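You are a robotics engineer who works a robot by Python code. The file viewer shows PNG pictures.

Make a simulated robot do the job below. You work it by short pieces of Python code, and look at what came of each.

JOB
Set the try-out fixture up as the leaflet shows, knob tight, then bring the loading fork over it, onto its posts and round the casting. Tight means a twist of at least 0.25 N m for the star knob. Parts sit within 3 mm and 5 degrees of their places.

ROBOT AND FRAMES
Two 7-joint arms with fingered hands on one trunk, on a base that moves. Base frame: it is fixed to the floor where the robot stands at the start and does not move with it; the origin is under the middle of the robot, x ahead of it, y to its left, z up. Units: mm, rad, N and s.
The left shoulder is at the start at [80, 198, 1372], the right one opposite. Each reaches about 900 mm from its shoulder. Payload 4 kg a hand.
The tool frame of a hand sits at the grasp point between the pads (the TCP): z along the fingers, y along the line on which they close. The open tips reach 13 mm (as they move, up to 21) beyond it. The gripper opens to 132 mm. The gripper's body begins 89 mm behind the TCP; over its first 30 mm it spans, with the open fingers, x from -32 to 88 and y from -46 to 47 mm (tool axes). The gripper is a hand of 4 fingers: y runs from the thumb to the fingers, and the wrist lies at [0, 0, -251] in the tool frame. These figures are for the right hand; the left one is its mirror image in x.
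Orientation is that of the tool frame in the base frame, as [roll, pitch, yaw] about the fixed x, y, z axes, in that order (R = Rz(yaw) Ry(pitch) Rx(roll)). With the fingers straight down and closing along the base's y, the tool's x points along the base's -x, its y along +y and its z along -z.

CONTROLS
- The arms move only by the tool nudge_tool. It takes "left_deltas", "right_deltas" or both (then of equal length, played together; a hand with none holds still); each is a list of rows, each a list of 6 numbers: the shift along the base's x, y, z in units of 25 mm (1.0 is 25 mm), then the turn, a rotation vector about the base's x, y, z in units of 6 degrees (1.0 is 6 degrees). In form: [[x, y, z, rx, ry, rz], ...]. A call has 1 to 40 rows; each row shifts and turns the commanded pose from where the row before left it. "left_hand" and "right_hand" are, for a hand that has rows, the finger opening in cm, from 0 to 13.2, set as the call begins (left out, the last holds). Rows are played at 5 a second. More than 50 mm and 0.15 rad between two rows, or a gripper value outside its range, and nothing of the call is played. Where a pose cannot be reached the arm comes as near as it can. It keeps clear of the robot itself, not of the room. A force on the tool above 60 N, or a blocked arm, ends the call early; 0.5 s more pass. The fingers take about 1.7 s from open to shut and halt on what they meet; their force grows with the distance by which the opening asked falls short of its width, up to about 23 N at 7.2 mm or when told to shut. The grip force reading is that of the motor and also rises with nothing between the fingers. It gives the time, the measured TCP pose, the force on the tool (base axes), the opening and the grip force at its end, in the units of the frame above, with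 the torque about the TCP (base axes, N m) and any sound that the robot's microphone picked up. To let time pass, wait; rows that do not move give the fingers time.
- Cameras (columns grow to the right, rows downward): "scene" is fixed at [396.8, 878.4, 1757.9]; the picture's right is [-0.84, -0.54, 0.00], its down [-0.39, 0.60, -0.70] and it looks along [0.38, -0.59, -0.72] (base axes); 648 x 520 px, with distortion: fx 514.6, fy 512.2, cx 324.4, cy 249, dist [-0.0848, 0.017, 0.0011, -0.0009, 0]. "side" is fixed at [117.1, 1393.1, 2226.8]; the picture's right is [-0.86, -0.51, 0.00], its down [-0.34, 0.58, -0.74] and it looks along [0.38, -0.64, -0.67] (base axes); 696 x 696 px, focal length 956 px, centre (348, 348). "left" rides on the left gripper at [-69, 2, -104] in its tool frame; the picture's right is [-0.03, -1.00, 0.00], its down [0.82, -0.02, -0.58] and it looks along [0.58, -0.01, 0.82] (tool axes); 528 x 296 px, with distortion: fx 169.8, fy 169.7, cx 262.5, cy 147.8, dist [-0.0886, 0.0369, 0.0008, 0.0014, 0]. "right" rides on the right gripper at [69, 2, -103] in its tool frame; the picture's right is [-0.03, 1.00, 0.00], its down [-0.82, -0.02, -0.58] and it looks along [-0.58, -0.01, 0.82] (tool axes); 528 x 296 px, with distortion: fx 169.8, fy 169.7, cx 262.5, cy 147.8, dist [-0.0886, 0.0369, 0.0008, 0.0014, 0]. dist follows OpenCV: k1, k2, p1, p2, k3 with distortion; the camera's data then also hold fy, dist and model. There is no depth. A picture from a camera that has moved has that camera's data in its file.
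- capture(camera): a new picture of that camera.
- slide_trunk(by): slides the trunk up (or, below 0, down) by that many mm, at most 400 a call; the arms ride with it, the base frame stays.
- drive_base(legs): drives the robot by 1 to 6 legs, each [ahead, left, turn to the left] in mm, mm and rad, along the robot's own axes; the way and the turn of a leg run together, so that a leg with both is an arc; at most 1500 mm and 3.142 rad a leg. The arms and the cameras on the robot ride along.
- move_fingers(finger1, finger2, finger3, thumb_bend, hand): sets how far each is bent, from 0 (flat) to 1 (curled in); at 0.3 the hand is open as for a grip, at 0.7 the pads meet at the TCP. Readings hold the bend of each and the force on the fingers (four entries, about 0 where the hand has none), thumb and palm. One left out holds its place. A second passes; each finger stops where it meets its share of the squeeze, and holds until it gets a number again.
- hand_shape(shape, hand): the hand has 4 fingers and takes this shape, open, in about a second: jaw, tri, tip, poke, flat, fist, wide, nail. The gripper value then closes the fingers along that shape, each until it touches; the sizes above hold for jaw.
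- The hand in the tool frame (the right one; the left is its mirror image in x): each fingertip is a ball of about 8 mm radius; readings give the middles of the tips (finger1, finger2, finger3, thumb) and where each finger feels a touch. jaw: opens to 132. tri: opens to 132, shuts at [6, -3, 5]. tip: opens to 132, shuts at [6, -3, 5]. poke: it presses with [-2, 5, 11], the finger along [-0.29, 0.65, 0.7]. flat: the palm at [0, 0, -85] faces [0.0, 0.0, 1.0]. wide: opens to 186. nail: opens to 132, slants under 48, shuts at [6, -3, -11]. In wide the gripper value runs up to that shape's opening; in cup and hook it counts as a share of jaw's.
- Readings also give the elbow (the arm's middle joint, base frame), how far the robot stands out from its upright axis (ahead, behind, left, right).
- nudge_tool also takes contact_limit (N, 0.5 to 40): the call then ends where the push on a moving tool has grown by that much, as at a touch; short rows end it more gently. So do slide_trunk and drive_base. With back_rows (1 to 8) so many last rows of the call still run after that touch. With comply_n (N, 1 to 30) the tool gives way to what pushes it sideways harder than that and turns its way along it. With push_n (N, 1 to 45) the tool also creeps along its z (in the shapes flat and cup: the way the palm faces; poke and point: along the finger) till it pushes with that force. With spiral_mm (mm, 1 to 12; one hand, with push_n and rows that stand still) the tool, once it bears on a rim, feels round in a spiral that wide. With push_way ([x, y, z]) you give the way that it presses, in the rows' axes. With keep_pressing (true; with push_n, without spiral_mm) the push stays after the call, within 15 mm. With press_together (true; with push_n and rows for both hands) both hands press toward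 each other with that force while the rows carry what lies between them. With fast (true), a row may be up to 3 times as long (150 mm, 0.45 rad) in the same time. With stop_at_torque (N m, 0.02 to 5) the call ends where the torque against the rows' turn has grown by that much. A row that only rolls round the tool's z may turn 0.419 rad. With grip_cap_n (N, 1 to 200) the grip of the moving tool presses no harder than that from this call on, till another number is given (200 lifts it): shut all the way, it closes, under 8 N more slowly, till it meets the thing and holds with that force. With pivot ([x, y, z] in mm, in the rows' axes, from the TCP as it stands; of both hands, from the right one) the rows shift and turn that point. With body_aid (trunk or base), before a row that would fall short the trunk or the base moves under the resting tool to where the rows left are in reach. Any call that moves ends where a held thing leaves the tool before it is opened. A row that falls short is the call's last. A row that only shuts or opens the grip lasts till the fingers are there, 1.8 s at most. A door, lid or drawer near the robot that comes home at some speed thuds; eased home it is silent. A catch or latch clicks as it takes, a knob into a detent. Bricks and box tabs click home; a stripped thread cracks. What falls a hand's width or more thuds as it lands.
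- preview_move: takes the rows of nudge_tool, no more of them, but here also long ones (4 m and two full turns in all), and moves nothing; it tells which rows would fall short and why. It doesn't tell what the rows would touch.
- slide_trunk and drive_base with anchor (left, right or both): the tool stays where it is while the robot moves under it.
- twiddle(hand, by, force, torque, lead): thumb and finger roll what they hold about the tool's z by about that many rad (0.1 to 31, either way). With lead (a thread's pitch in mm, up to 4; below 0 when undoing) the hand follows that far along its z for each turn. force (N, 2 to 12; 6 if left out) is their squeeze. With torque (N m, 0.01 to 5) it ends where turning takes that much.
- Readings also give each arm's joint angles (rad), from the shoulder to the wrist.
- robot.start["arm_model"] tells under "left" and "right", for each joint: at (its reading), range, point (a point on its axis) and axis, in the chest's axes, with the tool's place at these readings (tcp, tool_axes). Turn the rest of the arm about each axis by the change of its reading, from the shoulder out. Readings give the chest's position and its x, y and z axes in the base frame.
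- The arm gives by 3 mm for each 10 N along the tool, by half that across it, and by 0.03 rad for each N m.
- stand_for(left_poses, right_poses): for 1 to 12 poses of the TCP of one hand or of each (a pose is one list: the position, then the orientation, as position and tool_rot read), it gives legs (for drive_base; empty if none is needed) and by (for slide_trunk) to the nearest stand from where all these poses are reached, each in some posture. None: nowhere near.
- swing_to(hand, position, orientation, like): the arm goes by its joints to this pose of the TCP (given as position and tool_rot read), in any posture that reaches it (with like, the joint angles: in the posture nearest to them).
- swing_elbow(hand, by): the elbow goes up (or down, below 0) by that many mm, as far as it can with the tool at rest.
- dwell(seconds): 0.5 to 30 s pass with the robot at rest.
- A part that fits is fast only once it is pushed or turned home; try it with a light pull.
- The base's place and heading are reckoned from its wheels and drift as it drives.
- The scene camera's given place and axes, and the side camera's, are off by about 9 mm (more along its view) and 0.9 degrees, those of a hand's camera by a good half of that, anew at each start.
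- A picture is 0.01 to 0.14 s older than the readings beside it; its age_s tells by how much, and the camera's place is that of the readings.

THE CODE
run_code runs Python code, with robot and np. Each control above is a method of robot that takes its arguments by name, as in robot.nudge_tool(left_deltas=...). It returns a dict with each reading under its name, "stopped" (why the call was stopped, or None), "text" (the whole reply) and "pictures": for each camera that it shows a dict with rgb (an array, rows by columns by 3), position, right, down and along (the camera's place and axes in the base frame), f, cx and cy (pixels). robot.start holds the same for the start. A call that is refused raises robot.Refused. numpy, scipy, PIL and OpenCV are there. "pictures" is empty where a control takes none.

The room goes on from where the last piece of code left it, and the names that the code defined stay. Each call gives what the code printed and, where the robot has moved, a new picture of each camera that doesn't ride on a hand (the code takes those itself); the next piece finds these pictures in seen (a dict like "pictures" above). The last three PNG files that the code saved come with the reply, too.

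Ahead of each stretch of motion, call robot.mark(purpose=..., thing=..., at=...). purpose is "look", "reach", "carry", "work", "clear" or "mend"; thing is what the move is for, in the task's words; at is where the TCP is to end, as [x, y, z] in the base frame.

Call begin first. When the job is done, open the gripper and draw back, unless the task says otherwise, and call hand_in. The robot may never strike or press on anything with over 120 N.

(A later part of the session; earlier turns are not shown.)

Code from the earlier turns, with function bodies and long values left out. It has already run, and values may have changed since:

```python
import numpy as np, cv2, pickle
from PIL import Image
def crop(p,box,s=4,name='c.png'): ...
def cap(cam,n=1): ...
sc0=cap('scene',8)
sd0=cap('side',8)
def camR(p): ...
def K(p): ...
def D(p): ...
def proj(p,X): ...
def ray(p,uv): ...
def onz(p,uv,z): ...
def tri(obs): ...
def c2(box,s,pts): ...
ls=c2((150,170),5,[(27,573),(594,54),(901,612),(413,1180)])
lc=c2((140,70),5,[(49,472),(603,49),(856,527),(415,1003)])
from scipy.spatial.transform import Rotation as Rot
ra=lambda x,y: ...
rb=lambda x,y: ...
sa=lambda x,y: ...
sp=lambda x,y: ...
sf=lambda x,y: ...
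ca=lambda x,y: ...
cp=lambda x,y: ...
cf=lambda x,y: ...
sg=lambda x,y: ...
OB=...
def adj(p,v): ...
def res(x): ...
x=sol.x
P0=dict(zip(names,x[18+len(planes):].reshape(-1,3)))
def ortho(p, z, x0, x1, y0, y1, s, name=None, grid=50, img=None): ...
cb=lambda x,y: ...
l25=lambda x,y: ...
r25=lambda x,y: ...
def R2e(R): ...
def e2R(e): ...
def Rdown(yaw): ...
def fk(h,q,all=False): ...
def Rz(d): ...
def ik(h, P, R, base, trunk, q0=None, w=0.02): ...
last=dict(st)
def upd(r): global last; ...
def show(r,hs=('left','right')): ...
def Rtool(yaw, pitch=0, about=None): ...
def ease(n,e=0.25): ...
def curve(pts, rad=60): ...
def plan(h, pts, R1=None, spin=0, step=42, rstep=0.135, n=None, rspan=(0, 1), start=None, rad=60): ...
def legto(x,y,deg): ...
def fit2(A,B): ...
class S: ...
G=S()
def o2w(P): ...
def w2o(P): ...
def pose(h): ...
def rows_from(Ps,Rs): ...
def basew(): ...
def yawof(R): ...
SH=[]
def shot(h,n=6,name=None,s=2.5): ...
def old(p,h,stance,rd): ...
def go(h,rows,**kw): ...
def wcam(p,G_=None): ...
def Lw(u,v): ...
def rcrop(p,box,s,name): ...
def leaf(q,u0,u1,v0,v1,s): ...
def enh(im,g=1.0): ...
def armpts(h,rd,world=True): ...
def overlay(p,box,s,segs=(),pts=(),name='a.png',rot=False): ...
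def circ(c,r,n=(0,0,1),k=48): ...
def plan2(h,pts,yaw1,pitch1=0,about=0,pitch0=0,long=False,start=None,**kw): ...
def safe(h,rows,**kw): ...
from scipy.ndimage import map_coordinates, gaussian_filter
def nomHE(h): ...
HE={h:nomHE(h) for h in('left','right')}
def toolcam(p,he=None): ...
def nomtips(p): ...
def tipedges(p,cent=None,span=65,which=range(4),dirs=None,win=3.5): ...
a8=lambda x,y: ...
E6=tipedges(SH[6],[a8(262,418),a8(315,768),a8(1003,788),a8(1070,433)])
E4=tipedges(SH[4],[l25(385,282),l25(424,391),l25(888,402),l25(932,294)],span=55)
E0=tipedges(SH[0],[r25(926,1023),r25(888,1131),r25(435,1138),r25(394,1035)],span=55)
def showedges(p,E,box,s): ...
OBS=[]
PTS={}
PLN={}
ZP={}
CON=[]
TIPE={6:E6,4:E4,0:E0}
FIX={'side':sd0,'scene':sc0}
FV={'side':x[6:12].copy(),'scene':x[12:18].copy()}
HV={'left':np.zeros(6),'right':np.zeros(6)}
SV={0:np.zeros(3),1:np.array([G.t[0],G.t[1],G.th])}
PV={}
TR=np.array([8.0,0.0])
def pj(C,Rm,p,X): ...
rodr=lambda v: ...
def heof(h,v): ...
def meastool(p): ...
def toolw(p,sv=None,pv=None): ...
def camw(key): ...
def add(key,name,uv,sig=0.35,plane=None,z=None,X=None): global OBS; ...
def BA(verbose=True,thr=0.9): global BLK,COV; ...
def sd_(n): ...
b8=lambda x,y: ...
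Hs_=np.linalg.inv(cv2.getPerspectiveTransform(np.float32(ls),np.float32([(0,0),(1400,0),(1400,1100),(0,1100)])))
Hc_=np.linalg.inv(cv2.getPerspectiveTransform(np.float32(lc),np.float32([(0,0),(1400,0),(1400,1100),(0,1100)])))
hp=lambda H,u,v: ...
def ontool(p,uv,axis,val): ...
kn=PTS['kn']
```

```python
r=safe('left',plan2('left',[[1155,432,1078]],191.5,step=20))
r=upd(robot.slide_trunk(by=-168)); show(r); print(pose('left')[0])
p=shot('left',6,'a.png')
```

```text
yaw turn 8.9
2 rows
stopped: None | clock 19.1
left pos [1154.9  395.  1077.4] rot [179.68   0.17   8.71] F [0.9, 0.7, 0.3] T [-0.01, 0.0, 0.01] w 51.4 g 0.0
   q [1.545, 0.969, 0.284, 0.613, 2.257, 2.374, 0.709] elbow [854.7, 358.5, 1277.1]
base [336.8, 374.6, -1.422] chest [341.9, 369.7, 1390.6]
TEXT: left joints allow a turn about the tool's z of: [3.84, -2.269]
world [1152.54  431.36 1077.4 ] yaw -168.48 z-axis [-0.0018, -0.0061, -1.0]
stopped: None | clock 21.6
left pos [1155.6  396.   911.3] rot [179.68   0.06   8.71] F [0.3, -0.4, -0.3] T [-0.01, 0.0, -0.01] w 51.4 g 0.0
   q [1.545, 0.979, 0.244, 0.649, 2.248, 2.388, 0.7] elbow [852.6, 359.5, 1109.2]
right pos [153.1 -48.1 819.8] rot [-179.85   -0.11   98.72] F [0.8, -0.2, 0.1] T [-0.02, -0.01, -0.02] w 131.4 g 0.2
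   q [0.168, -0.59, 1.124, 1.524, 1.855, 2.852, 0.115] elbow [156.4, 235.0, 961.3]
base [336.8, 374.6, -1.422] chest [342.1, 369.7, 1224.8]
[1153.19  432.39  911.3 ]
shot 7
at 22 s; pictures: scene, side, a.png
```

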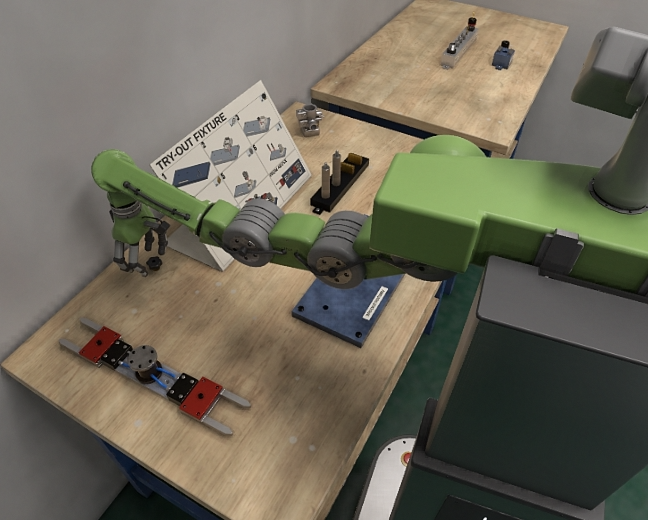

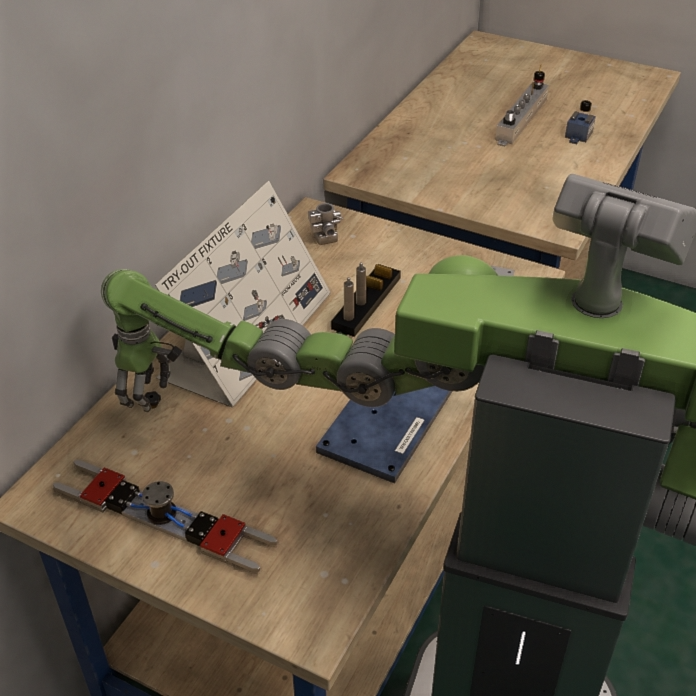

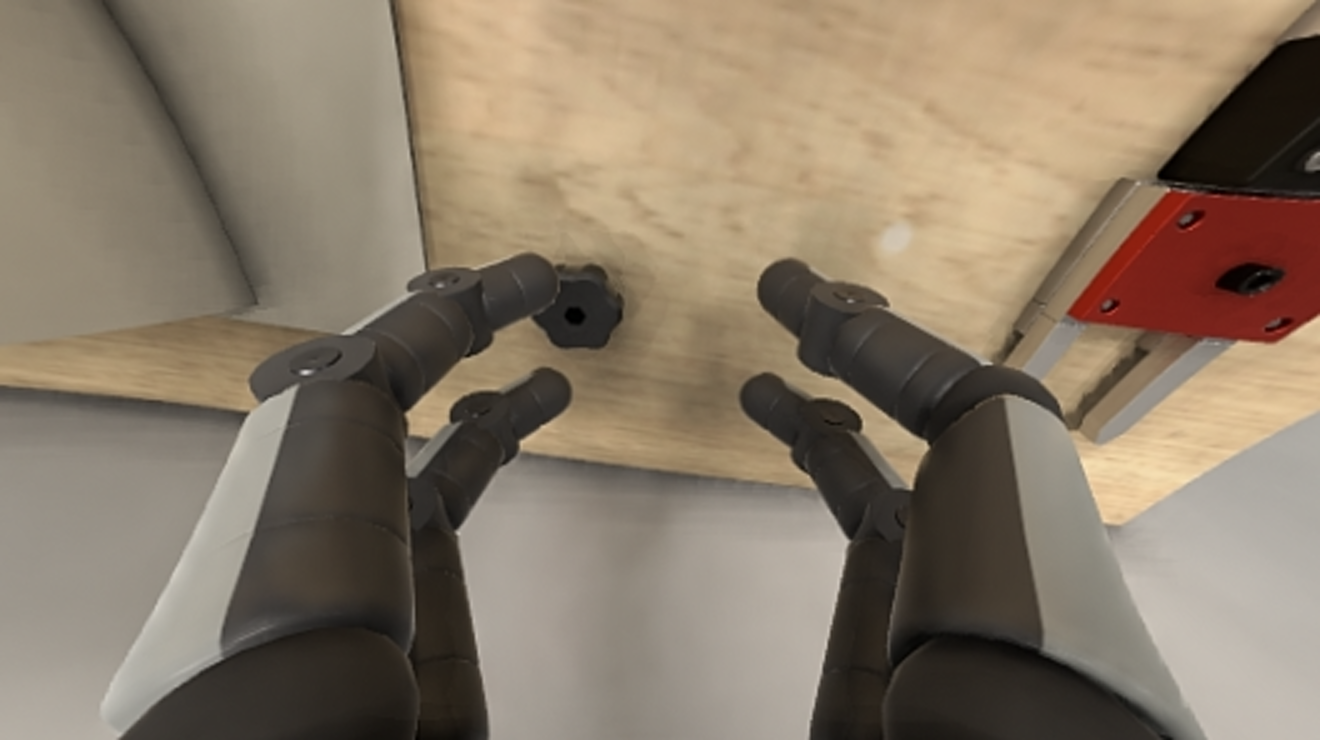

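```python
crop(SH[7],(200,85,280,155),14,'a.png'); crop(SH[7],(330,60,528,220),6.5,'b.png')
print(proj(camw(7),[PTS['kn'],PTS['s6'],PTS['r1a'],PTS['r1b'],PTS['fr1']]))
```

```text
[[229.33 126.2 ]
 [358.    95.89]
 [427.61 128.45]
 [507.42 136.16]
 [499.37 112.29]]
at 22 s; pictures: a.png, b.png
```

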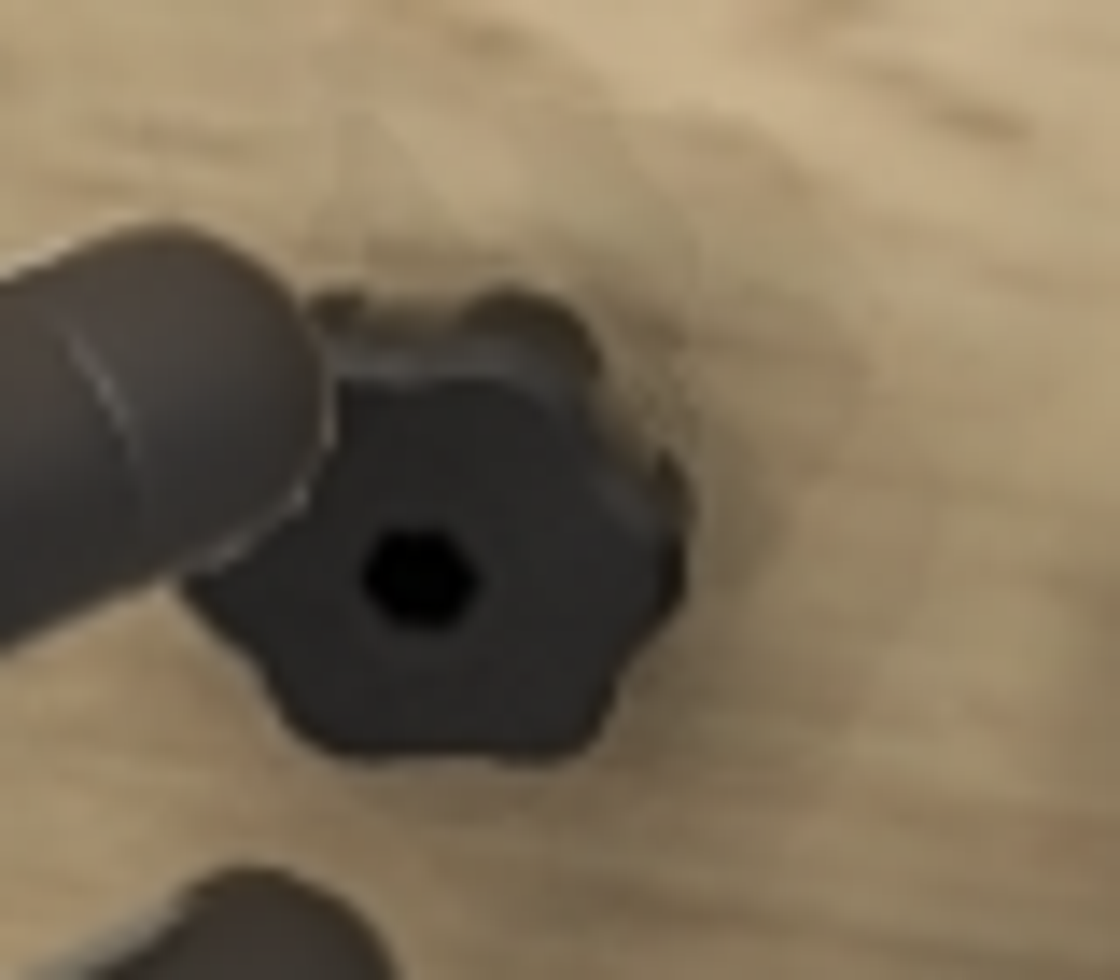

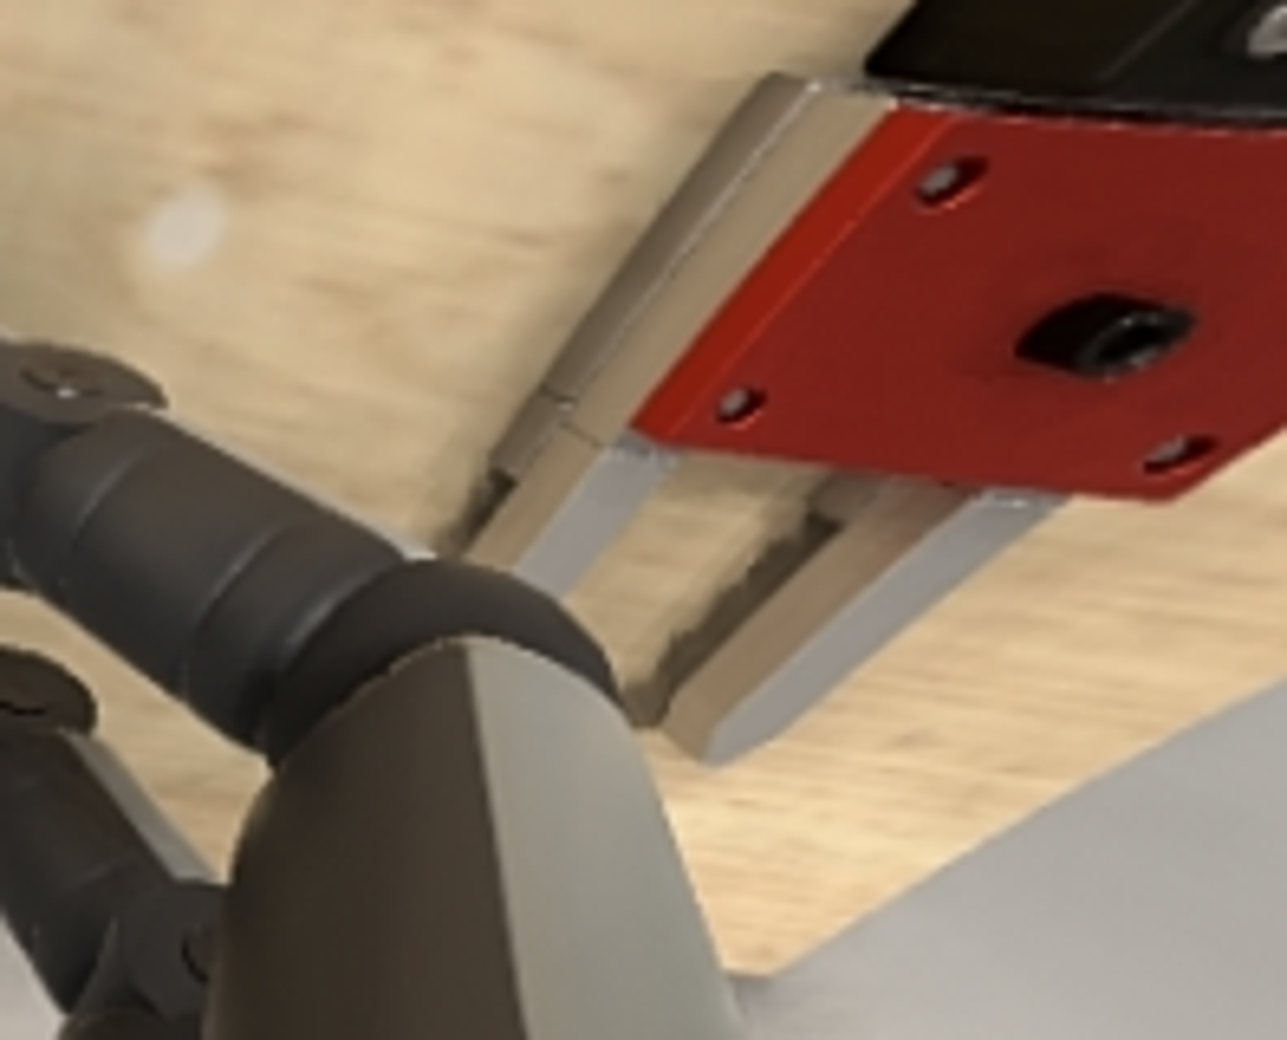

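```python
def cc(o,s): return lambda x,y:c2(o,s,[(x,y)])[0]
a=cc((200,85),14); b=cc((330,60),6.5)
add(7,'kn',a(421,578),0.25); add(7,'s6',b(183,230)); add(7,'r1a',b(657,441),0.6); add(7,'r1b',b(1172,500),0.6); add(7,'r1d',b(955,114),0.7)
add(7,'tcBL',b(770,976),0.7,'t'); add(6,'tcBL',b8(835,1108),0.5)
BA(); kn=PTS['kn']; print(kn,sd_('kn'))
def now(h):
    # best estimate of the tool pose from the last picture of that hand
    p=[q for q in SH if q['hand']==h][-1]; return toolw(p)
P,R=now('left'); print(P,yawof(R),R[:,2])
rows=plan2('left',[[kn[0],kn[1],892],[kn[0],kn[1],862.5]],191.5,start=(P,R),step=14,rad=22)
r=safe('left',rows)
p=shot('left',6,'a.png'); crop(p,(200,90,330,190),10,'b.png')
```

```text
it 6 cost 147.5 nobs 167 tip r,dz [ 8.29 -0.16]
left [ 6.05 -2.16  5.55] [-0.68 -0.28  0.15] sd [0.42 0.36 0.54] [0.13 0.16 0.1 ]
right [-4.6   0.09  2.88] [ 0.62  0.1  -0.24] sd [0.49 0.5  0.6 ] [0.13 0.14 0.17]
stance [ 18.01 -20.07   2.82] planes {'t': 839.6, 'n': 866.7, 'p': 859.4, 'b': 860.8, 'L': 1105.0, 'f': 911.7, 'r': 868.5, 'o': 984.4, 'red': 863.1}
outliers [(2, 's15', [-1.3, -1.1]), (4, 'g11', [-1.1, 0.1]), (5, 'g11', [2.4, -1.3]), (7, 'r1d', [-1.1, -0.5])]
[1172.73  402.93  865.28] [2.89 2.79 1.54]
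[1153.92  431.45  911.49] -168.41351971356482 [ 0.   -0.01 -1.  ]
yaw turn -0.1
5 rows
stopped: None | clock 23.1
left pos [1172.7  365.9  862.5] rot [179.91  -0.11   8.71] F [-0.2, -0.3, -0.7] T [0.0, 0.0, 0.02] w 51.4 g 0.0
   q [1.492, 1.112, 0.016, 0.572, 2.429, 2.096, 0.935] elbow [862.7, 341.5, 1111.7]
base [336.8, 374.6, -1.422] chest [342.3, 369.5, 1224.9]
TEXT: left joints allow a turn about the tool's z of: [4.014, -2.094]
world [1171.32  403.    862.5 ] yaw -168.48 z-axis [0.0023, -0.0012, -1.0]
shot 8
at 23 s; pictures: scene, side, a.png, b.png
```

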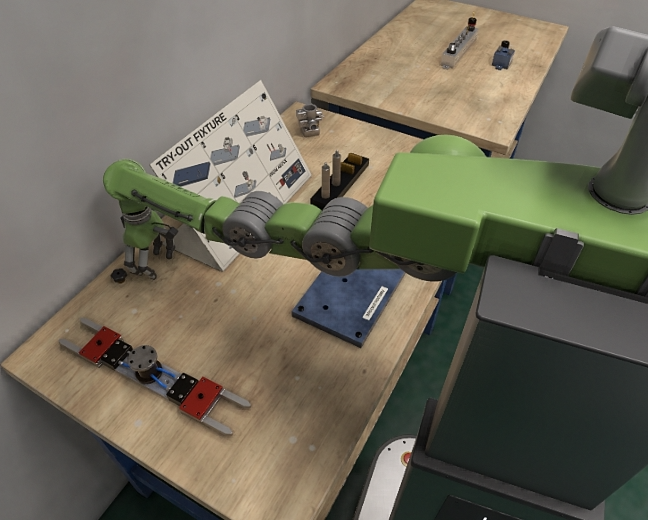

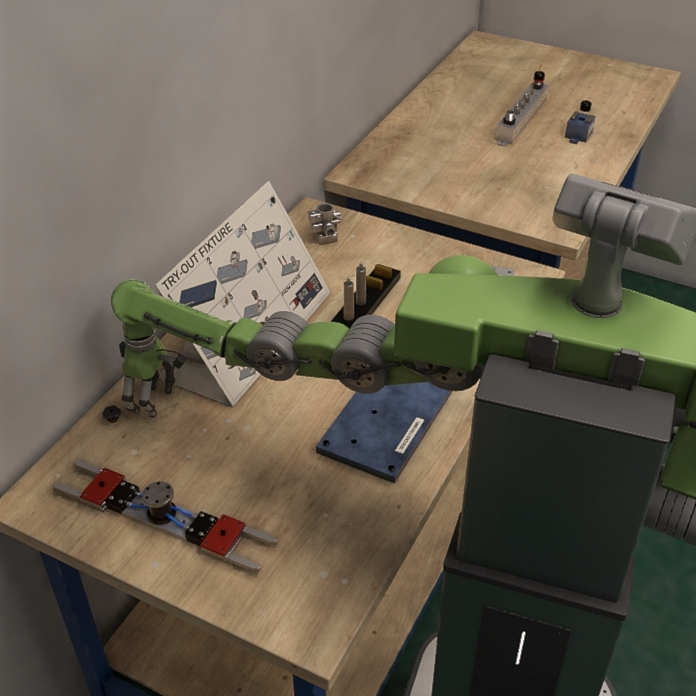

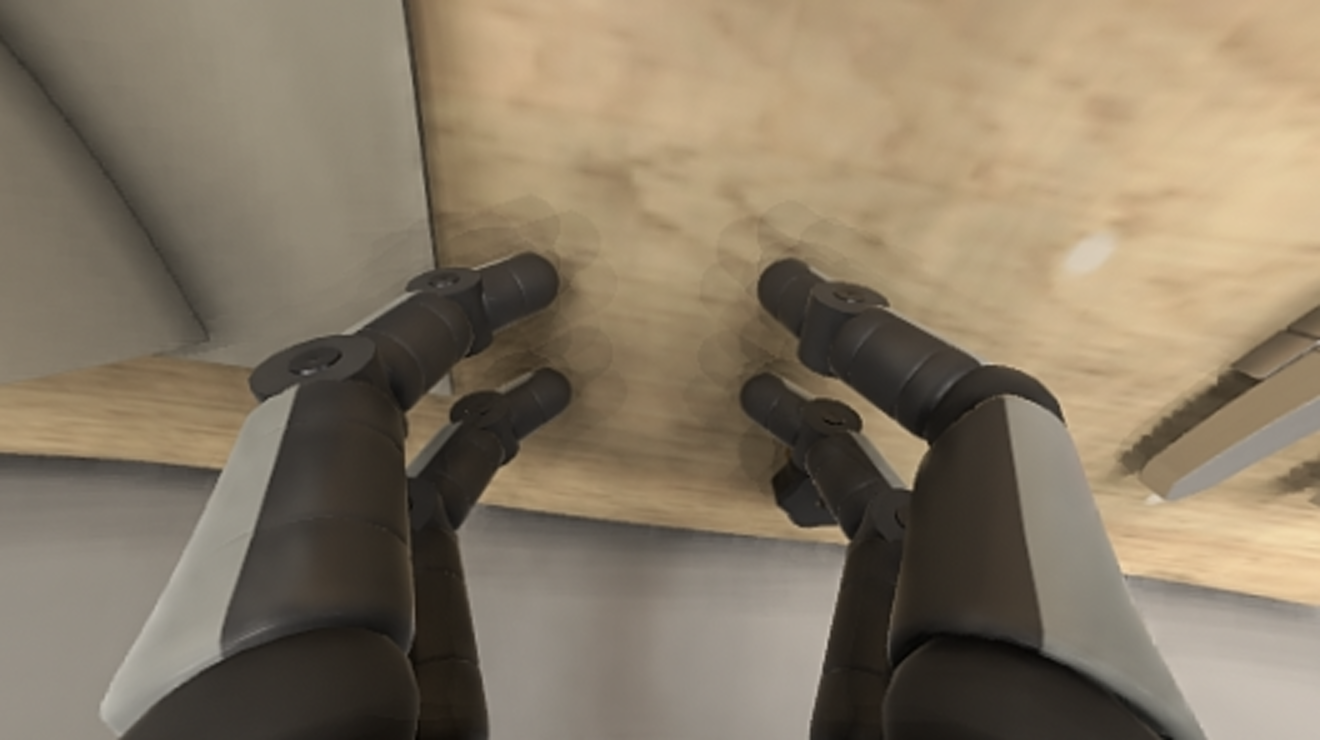

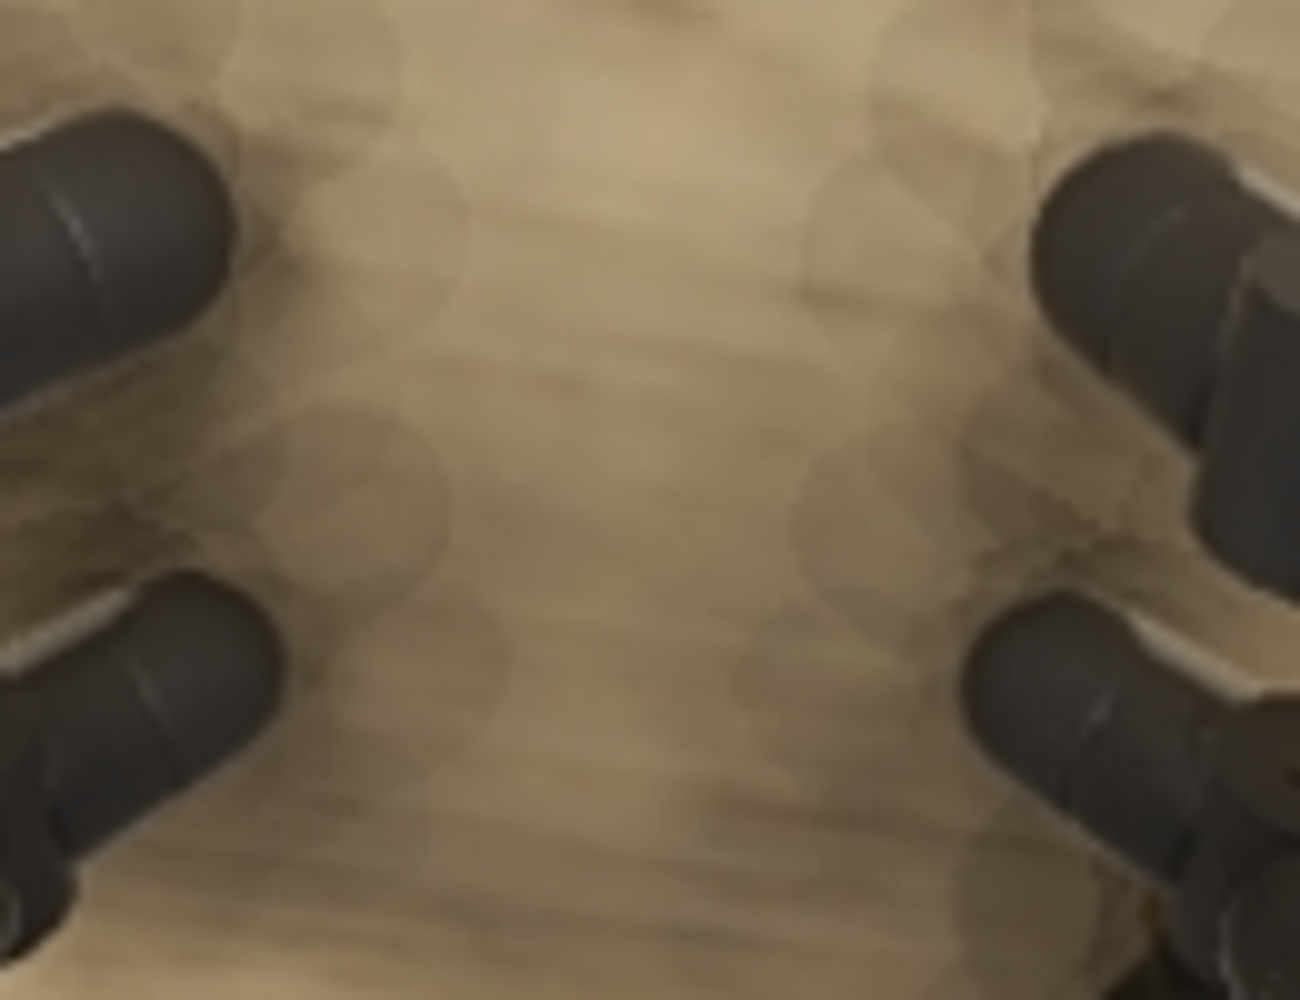

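```python
print(r['text'])
s1=cap('side',8); s2=cap('scene',8)
i1=np.array(crop(s1,(90,385,170,435),14,'tmp.jpg')); i2=np.array(crop(s2,(95,245,175,295),14,'tmp.jpg'))
g=lambda im,ga=0.55:(255*(im/255.)**ga).astype(np.uint8)
Image.fromarray(g(np.vstack([i1,i2]))).save('a.png')
Image.fromarray(g(np.array(crop(SH[8],(285,160,365,225),14,'tmp.jpg')))).save('b.png')
```

```text
clock: 23.1
left_position: [1172.7, 365.9, 862.5]
left_tool_rot: [3.14, -0.002, 0.152]
left_contact_force: [-0.2, -0.3, -0.7]
left_ft_torque: [0.0, 0.0, 0.02]
left_grip_width: 51.4
left_grasp_force: 0.0
left_shape: tip
left_bend: [0.54, 0.54, 0.54, 0.54]
left_finger forces: [0.0, 0.1, 0.1, 0.1, 0.0, 0.0]
left_fingertips: [[-17.0, 34.9, 4.9], [17.8, 34.6, 5.7], [17.9, -34.2, 4.2], [-18.0, -34.4, 4.9]]
left_joint angles: [1.492, 1.112, 0.016, 0.572, 2.429, 2.096, 0.935]
left_elbow: [862.7, 341.5, 1111.7]
right_position: [153.3, -48.2, 819.4]
right_tool_rot: [-3.141, -0.002, 1.723]
right_contact_force: [0.5, 0.3, -0.2]
right_ft_torque: [-0.01, 0.01, 0.0]
right_grip_width: 131.4
right_grasp_force: 0.0
right_shape: jaw
right_bend: [0.3, 0.3, 0.3, 0.3]
right_finger forces: [0.0, 0.0, 0.1, 0.0, 0.0, 0.1]
right_fingertips: [[18.3, 73.9, 4.9], [-18.8, 73.5, 5.2], [-18.0, -74.1, 6.1], [18.4, -74.6, 4.9]]
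right_joint angles: [0.168, -0.59, 1.122, 1.524, 1.855, 2.852, 0.117]
right_elbow: [156.4, 235.0, 961.3]
left joints allow a turn about the tool's z of: [4.014, -2.094]
trunk travel left (down, up): [-632.0, 208.0]
robot x, y, heading: [336.8, 374.6, -1.422]
stands out: [436.0, 275.0, 882.0, 330.0]
chest position: [342.3, 369.5, 1224.9]
chest axes: [[0.1508, -0.9886, -0.0008], [0.9886, 0.1508, -0.002], [0.0021, -0.0005, 1.0]]
at 23 s; pictures: a.png, b.png
```

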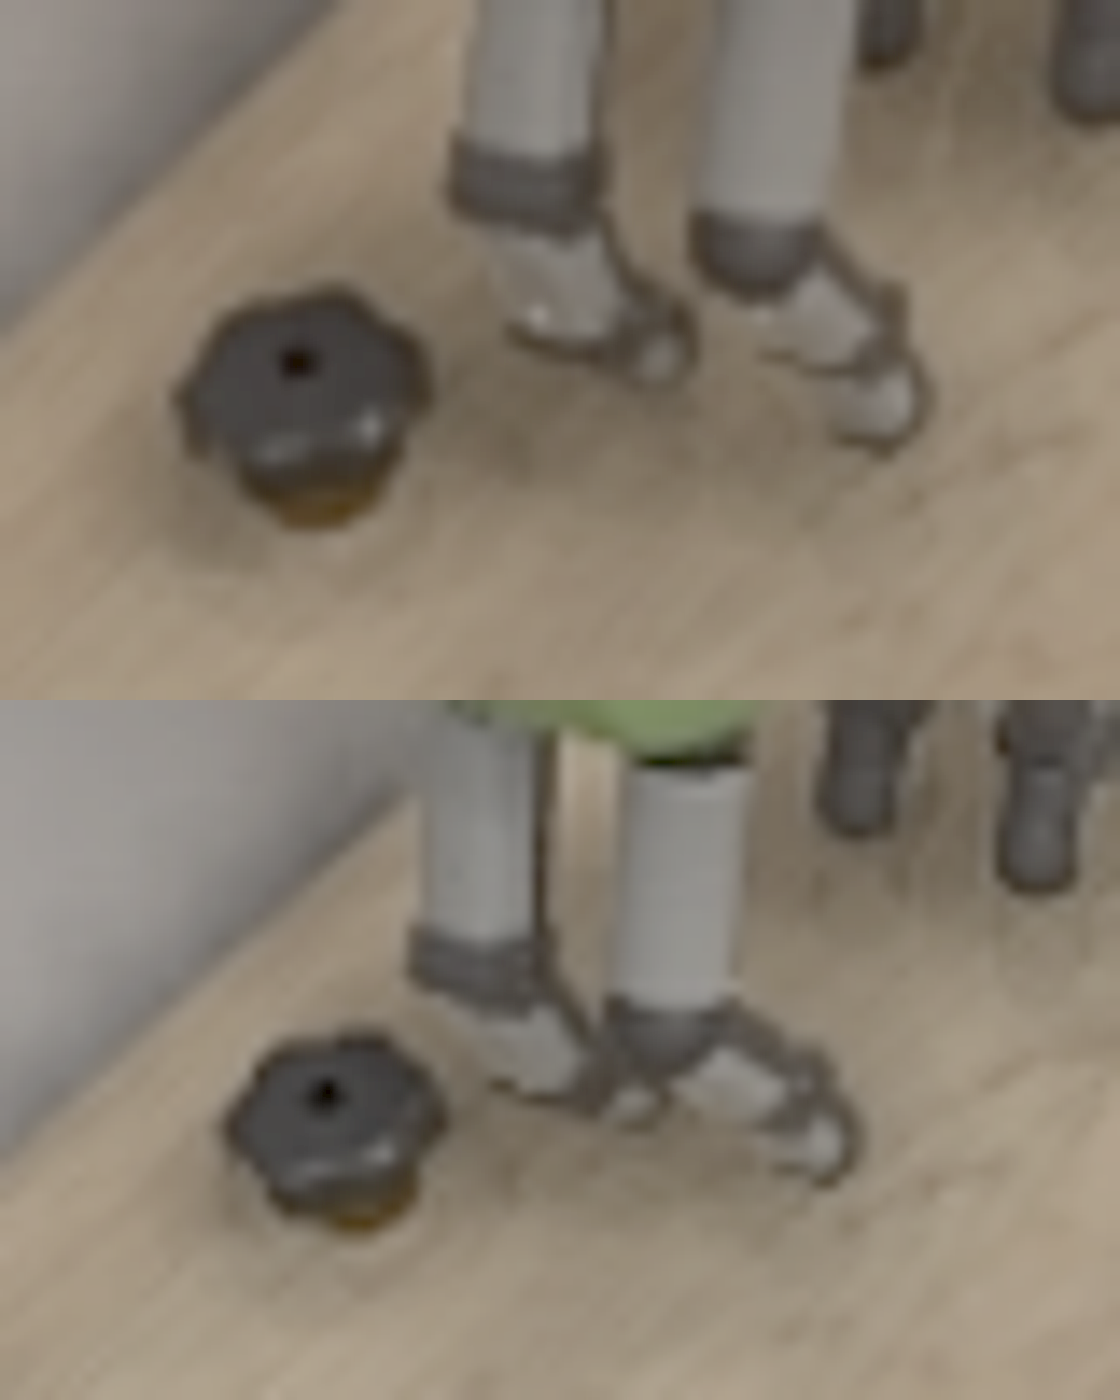

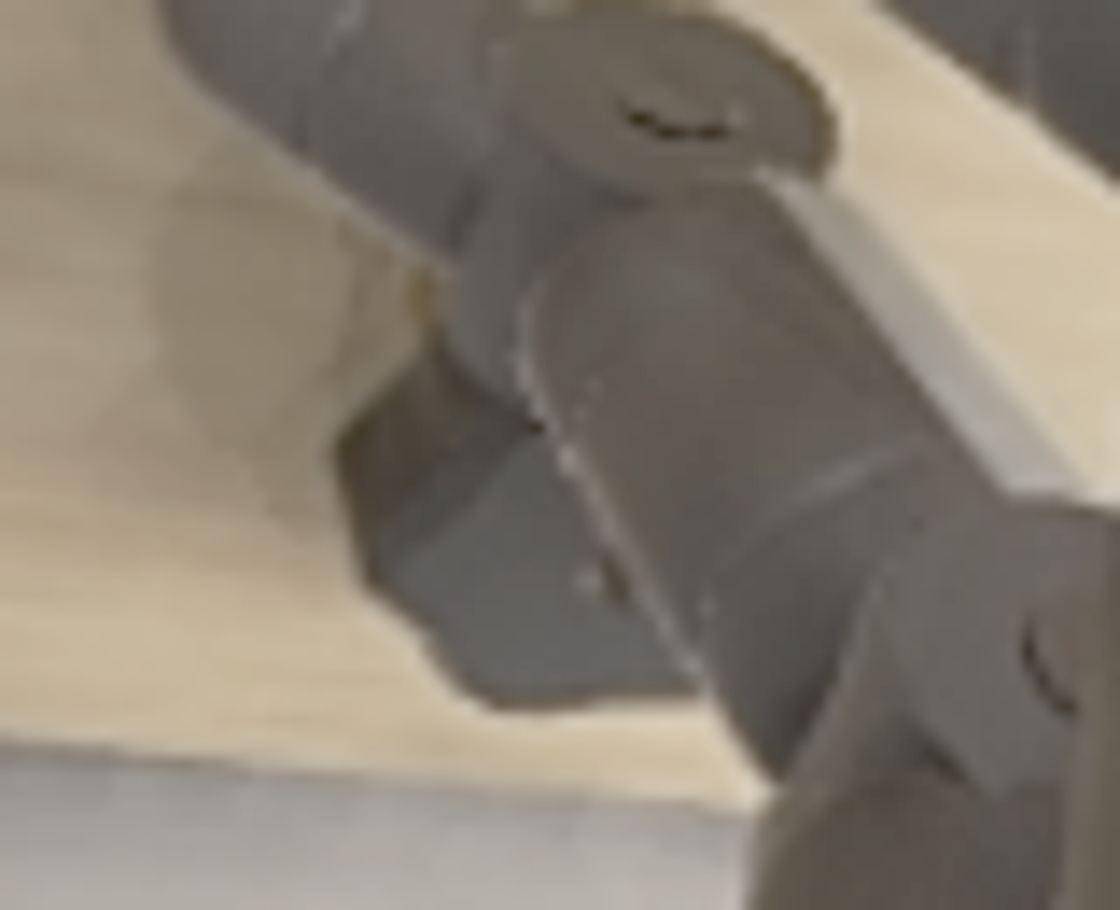

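```python
add(8,'s6',l25(1090,252),0.5)
add('side','kn2',cc((90,385),14)(295,362),0.3,'knz',865.3); add('scene','kn2',cc((95,245),14)(325,1093-700),0.3); PLN['kn']='knz'
add(8,'kn2',cc((285,160),14)(650,590),2.0)
BA(); k2=PTS['kn2']; print(k2,sd_('kn2'),k2-PTS['kn'])
pts,ax=armpts('left',last); print('shoulder',pts[1],'base',basew(),np.linalg.norm(k2[:2]-pts[1][:2]))
# shelf front and left leg from the calibrated pictures
c2_=camw(2); c3_=camw(3); c0_=camw(0)
for z in (190,210,230):
    print(z,'shelf',onz(c2_,[l25(597,5),l25(583,200),l25(570,388)],z)[:,:2].round().tolist(),onz(c3_,[r25(960,745),r25(850,1058)],z)[:,:2].round().tolist(),onz(c0_,[r25(612,1010),r25(1093,985)],z)[:,:2].round().tolist())
print('legs',onz(c0_,[r25(617,980),r25(1015,957),r25(1028,953)],0),onz(c2_,[l25(581,345)],0))
print('base edge',onz(c2_,[l25(598,262),l25(600,320),l25(603,240),l25(612,213),l25(630,197),l25(660,190),l25(813,262)],200))
print('table back',PTS['tcBL'])
crop(SH[2],(200,60,340,180),9,'a.png')
```

```text
it 2 cost 148.6 nobs 171 tip r,dz [ 8.29 -0.16]
left [ 6.09 -2.16  5.53] [-0.67 -0.3   0.15] sd [0.4  0.36 0.54] [0.13 0.15 0.1 ]
right [-4.6   0.09  2.88] [ 0.62  0.1  -0.23] sd [0.49 0.5  0.59] [0.13 0.14 0.17]
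stance [ 18.04 -19.86   2.81] planes {'t': 839.5, 'n': 866.6, 'p': 859.4, 'b': 860.8, 'L': 1105.0, 'f': 911.7, 'r': 868.5, 'o': 984.6, 'red': 863.1, 'knz': 865.1}
outliers [(2, 's15', [-1.3, -1.1]), (6, 'r1d', [0.8, -0.3]), (4, 'g11', [-1.1, 0.1]), (5, 'g11', [2.4, -1.3]), (7, 'r1d', [-1.1, -0.5]), (8, 'kn2', [0.3, -1.1])]
[1216.98  474.94  865.11] [3.17 2.94 1.29] [44.18 72.09 -0.  ]
shoulder [ 551.36  328.41 1224.64] base (np.float64(336.09649785526926), np.float64(370.77669572125654), np.float64(-78.66833919318066)) 681.5498301031447
190 shelf [[658.0, -130.0], [637.0, 191.0], [609.0, 680.0]] [[624.0, 201.0], [692.0, -381.0]] [[677.0, -364.0], [627.0, 698.0]]
210 shelf [[655.0, -128.0], [634.0, 185.0], [607.0, 664.0]] [[613.0, 197.0], [680.0, -373.0]] [[669.0, -362.0], [620.0, 677.0]]
230 shelf [[652.0, -126.0], [632.0, 180.0], [605.0, 648.0]] [[603.0, 192.0], [668.0, -364.0]] [[661.0, -359.0], [613.0, 656.0]]
legs [[ 669.59 -369.9     0.  ]
 [ 615.53  655.3     0.  ]
 [ 605.71  684.23    0.  ]] [[612.22 662.88   0.  ]]
base edge [[585.98 311.61 200.  ]
 [560.09 452.66 200.  ]
 [582.95 260.81 200.  ]
 [573.82 200.86 200.  ]
 [543.91 161.51 200.  ]
 [488.34 134.96 200.  ]
 [130.64 203.17 200.  ]]
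table back [1258.69  776.2   839.54]
at 23 s; pictures: a.png
```

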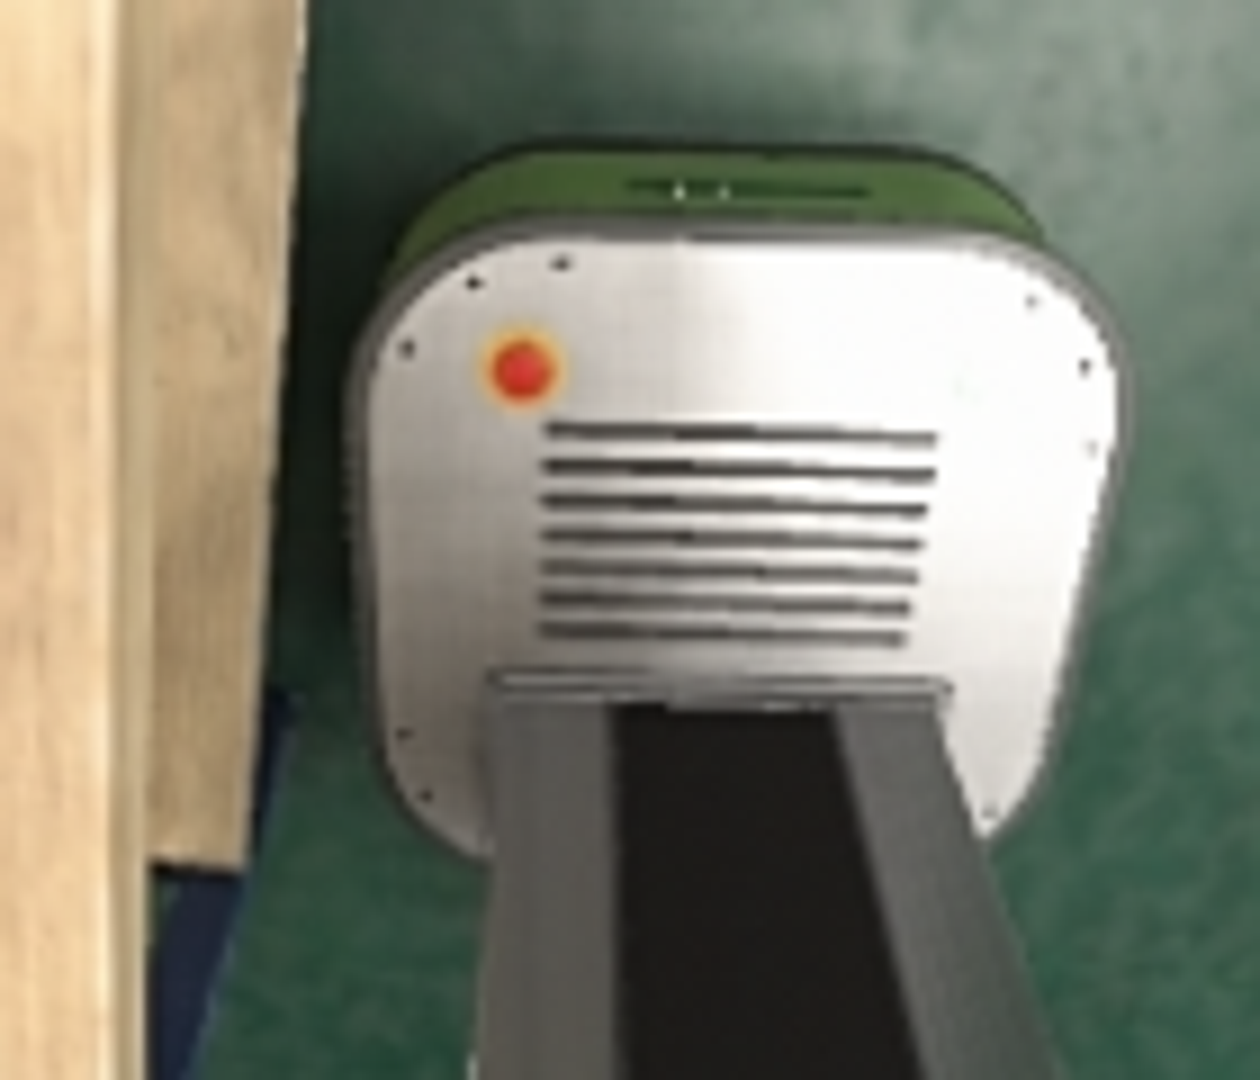

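```python
q0=last['left_joint angles']; bw=basew(); sh=armpts('left',last)[0][1]
base_eff=tuple((sh[:2]-(Rz(bw[2])@np.array([78.5,197.9,0]))[:2]))+(bw[2],)
for tz in (1225,1190):
  for tilt in (8,10,12,14):
    q,e,pts=ik('left',[k2[0],k2[1],863],Rtool(192,tilt,12.4),base_eff,tz,q0=q0); print(tz,tilt,q,round(e,1),round(np.linalg.norm(pts[5]-pts[1]),1))
o1=ortho(dict(camw('side'),rgb=s1['rgb']),864,k2[0]-30,k2[0]+30,k2[1]-30,k2[1]+30,10,None,10)
o2=ortho(dict(camw('scene'),rgb=s2['rgb']),864,k2[0]-30,k2[0]+30,k2[1]-30,k2[1]+30,10,None,10)
Image.fromarray(g(np.hstack([o1,o2]))).save('a.png')
```

```text
1225 8 [ 1.59  1.39 -0.21  0.33  2.66  1.61  1.08] 6.1 647.0
1225 10 [ 1.59  1.39 -0.21  0.33  2.67  1.59  1.09] 0.8 647.0
1225 12 [ 1.59  1.19 -0.07  0.54  2.61  1.73  1.03] 0.0 640.0
1225 14 [ 1.59  1.09 -0.02  0.64  2.59  1.77  1.01] 0.0 632.0
1190 8 [ 1.59  1.45 -0.21  0.33  2.62  1.7   1.05] 2.8 647.0
1190 10 [ 1.59  1.29 -0.09  0.47  2.57  1.81  1.  ] 0.0 642.9
1190 12 [ 1.59  1.17 -0.01  0.59  2.54  1.87  0.97] 0.0 634.6
1190 14 [1.59 1.09 0.04 0.68 2.53 1.89 0.96] 0.0 626.4
at 23 s; pictures: a.png
```

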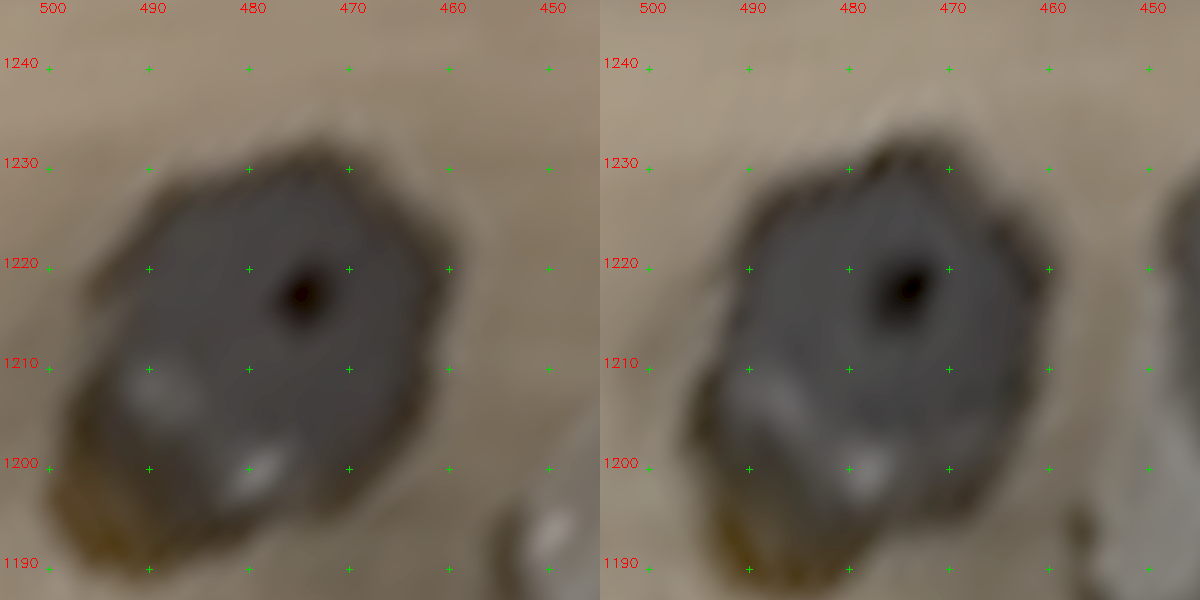

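```python
robot.mark(purpose='mend',thing='star knob',at=list(map(float,w2o([k2[0],k2[1],863]))))
P,R=now('left'); Rk=Rtool(201,13,12.4); Tk=np.array([k2[0],k2[1],858.5])-5*Rk[:,2]
rows=plan2('left',[P+[0,0,62],Tk-52*Rk[:,2]],201,13,12.4,start=(P,R),step=16,rad=20,pspan=(0.3,0.95),yspan=(0.3,0.95))
r=safe('left',rows)
p=shot('left',6,'a.png'); 
ortho(camw(p['id']),864,k2[0]-30,k2[0]+30,k2[1]-30,k2[1]+30,12,'b.png',10); print(proj(camw(p['id']),k2))
```

```text
yaw turn 9.5
10 rows
stopped: None | clock 25.4
left pos [1206.6  434.6  913.1] rot [178.25 -12.72  18.22] F [1.0, -0.4, 0.8] T [0.0, 0.02, 0.0] w 51.4 g 0.1
   q [1.59, 1.025, 0.11, 0.75, 2.457, 2.039, 1.031] elbow [853.7, 376.9, 1100.3]
base [336.8, 374.6, -1.422] chest [342.3, 369.9, 1224.8]
TEXT: left joints allow a turn about the tool's z of: [4.189, -1.92]
world [1201.92  473.29  913.1 ] yaw -158.97 z-axis [0.2164, 0.0504, -0.975]
shot 9
[[261.18 116.17]]
at 25 s; pictures: scene, side, a.png, b.png
```

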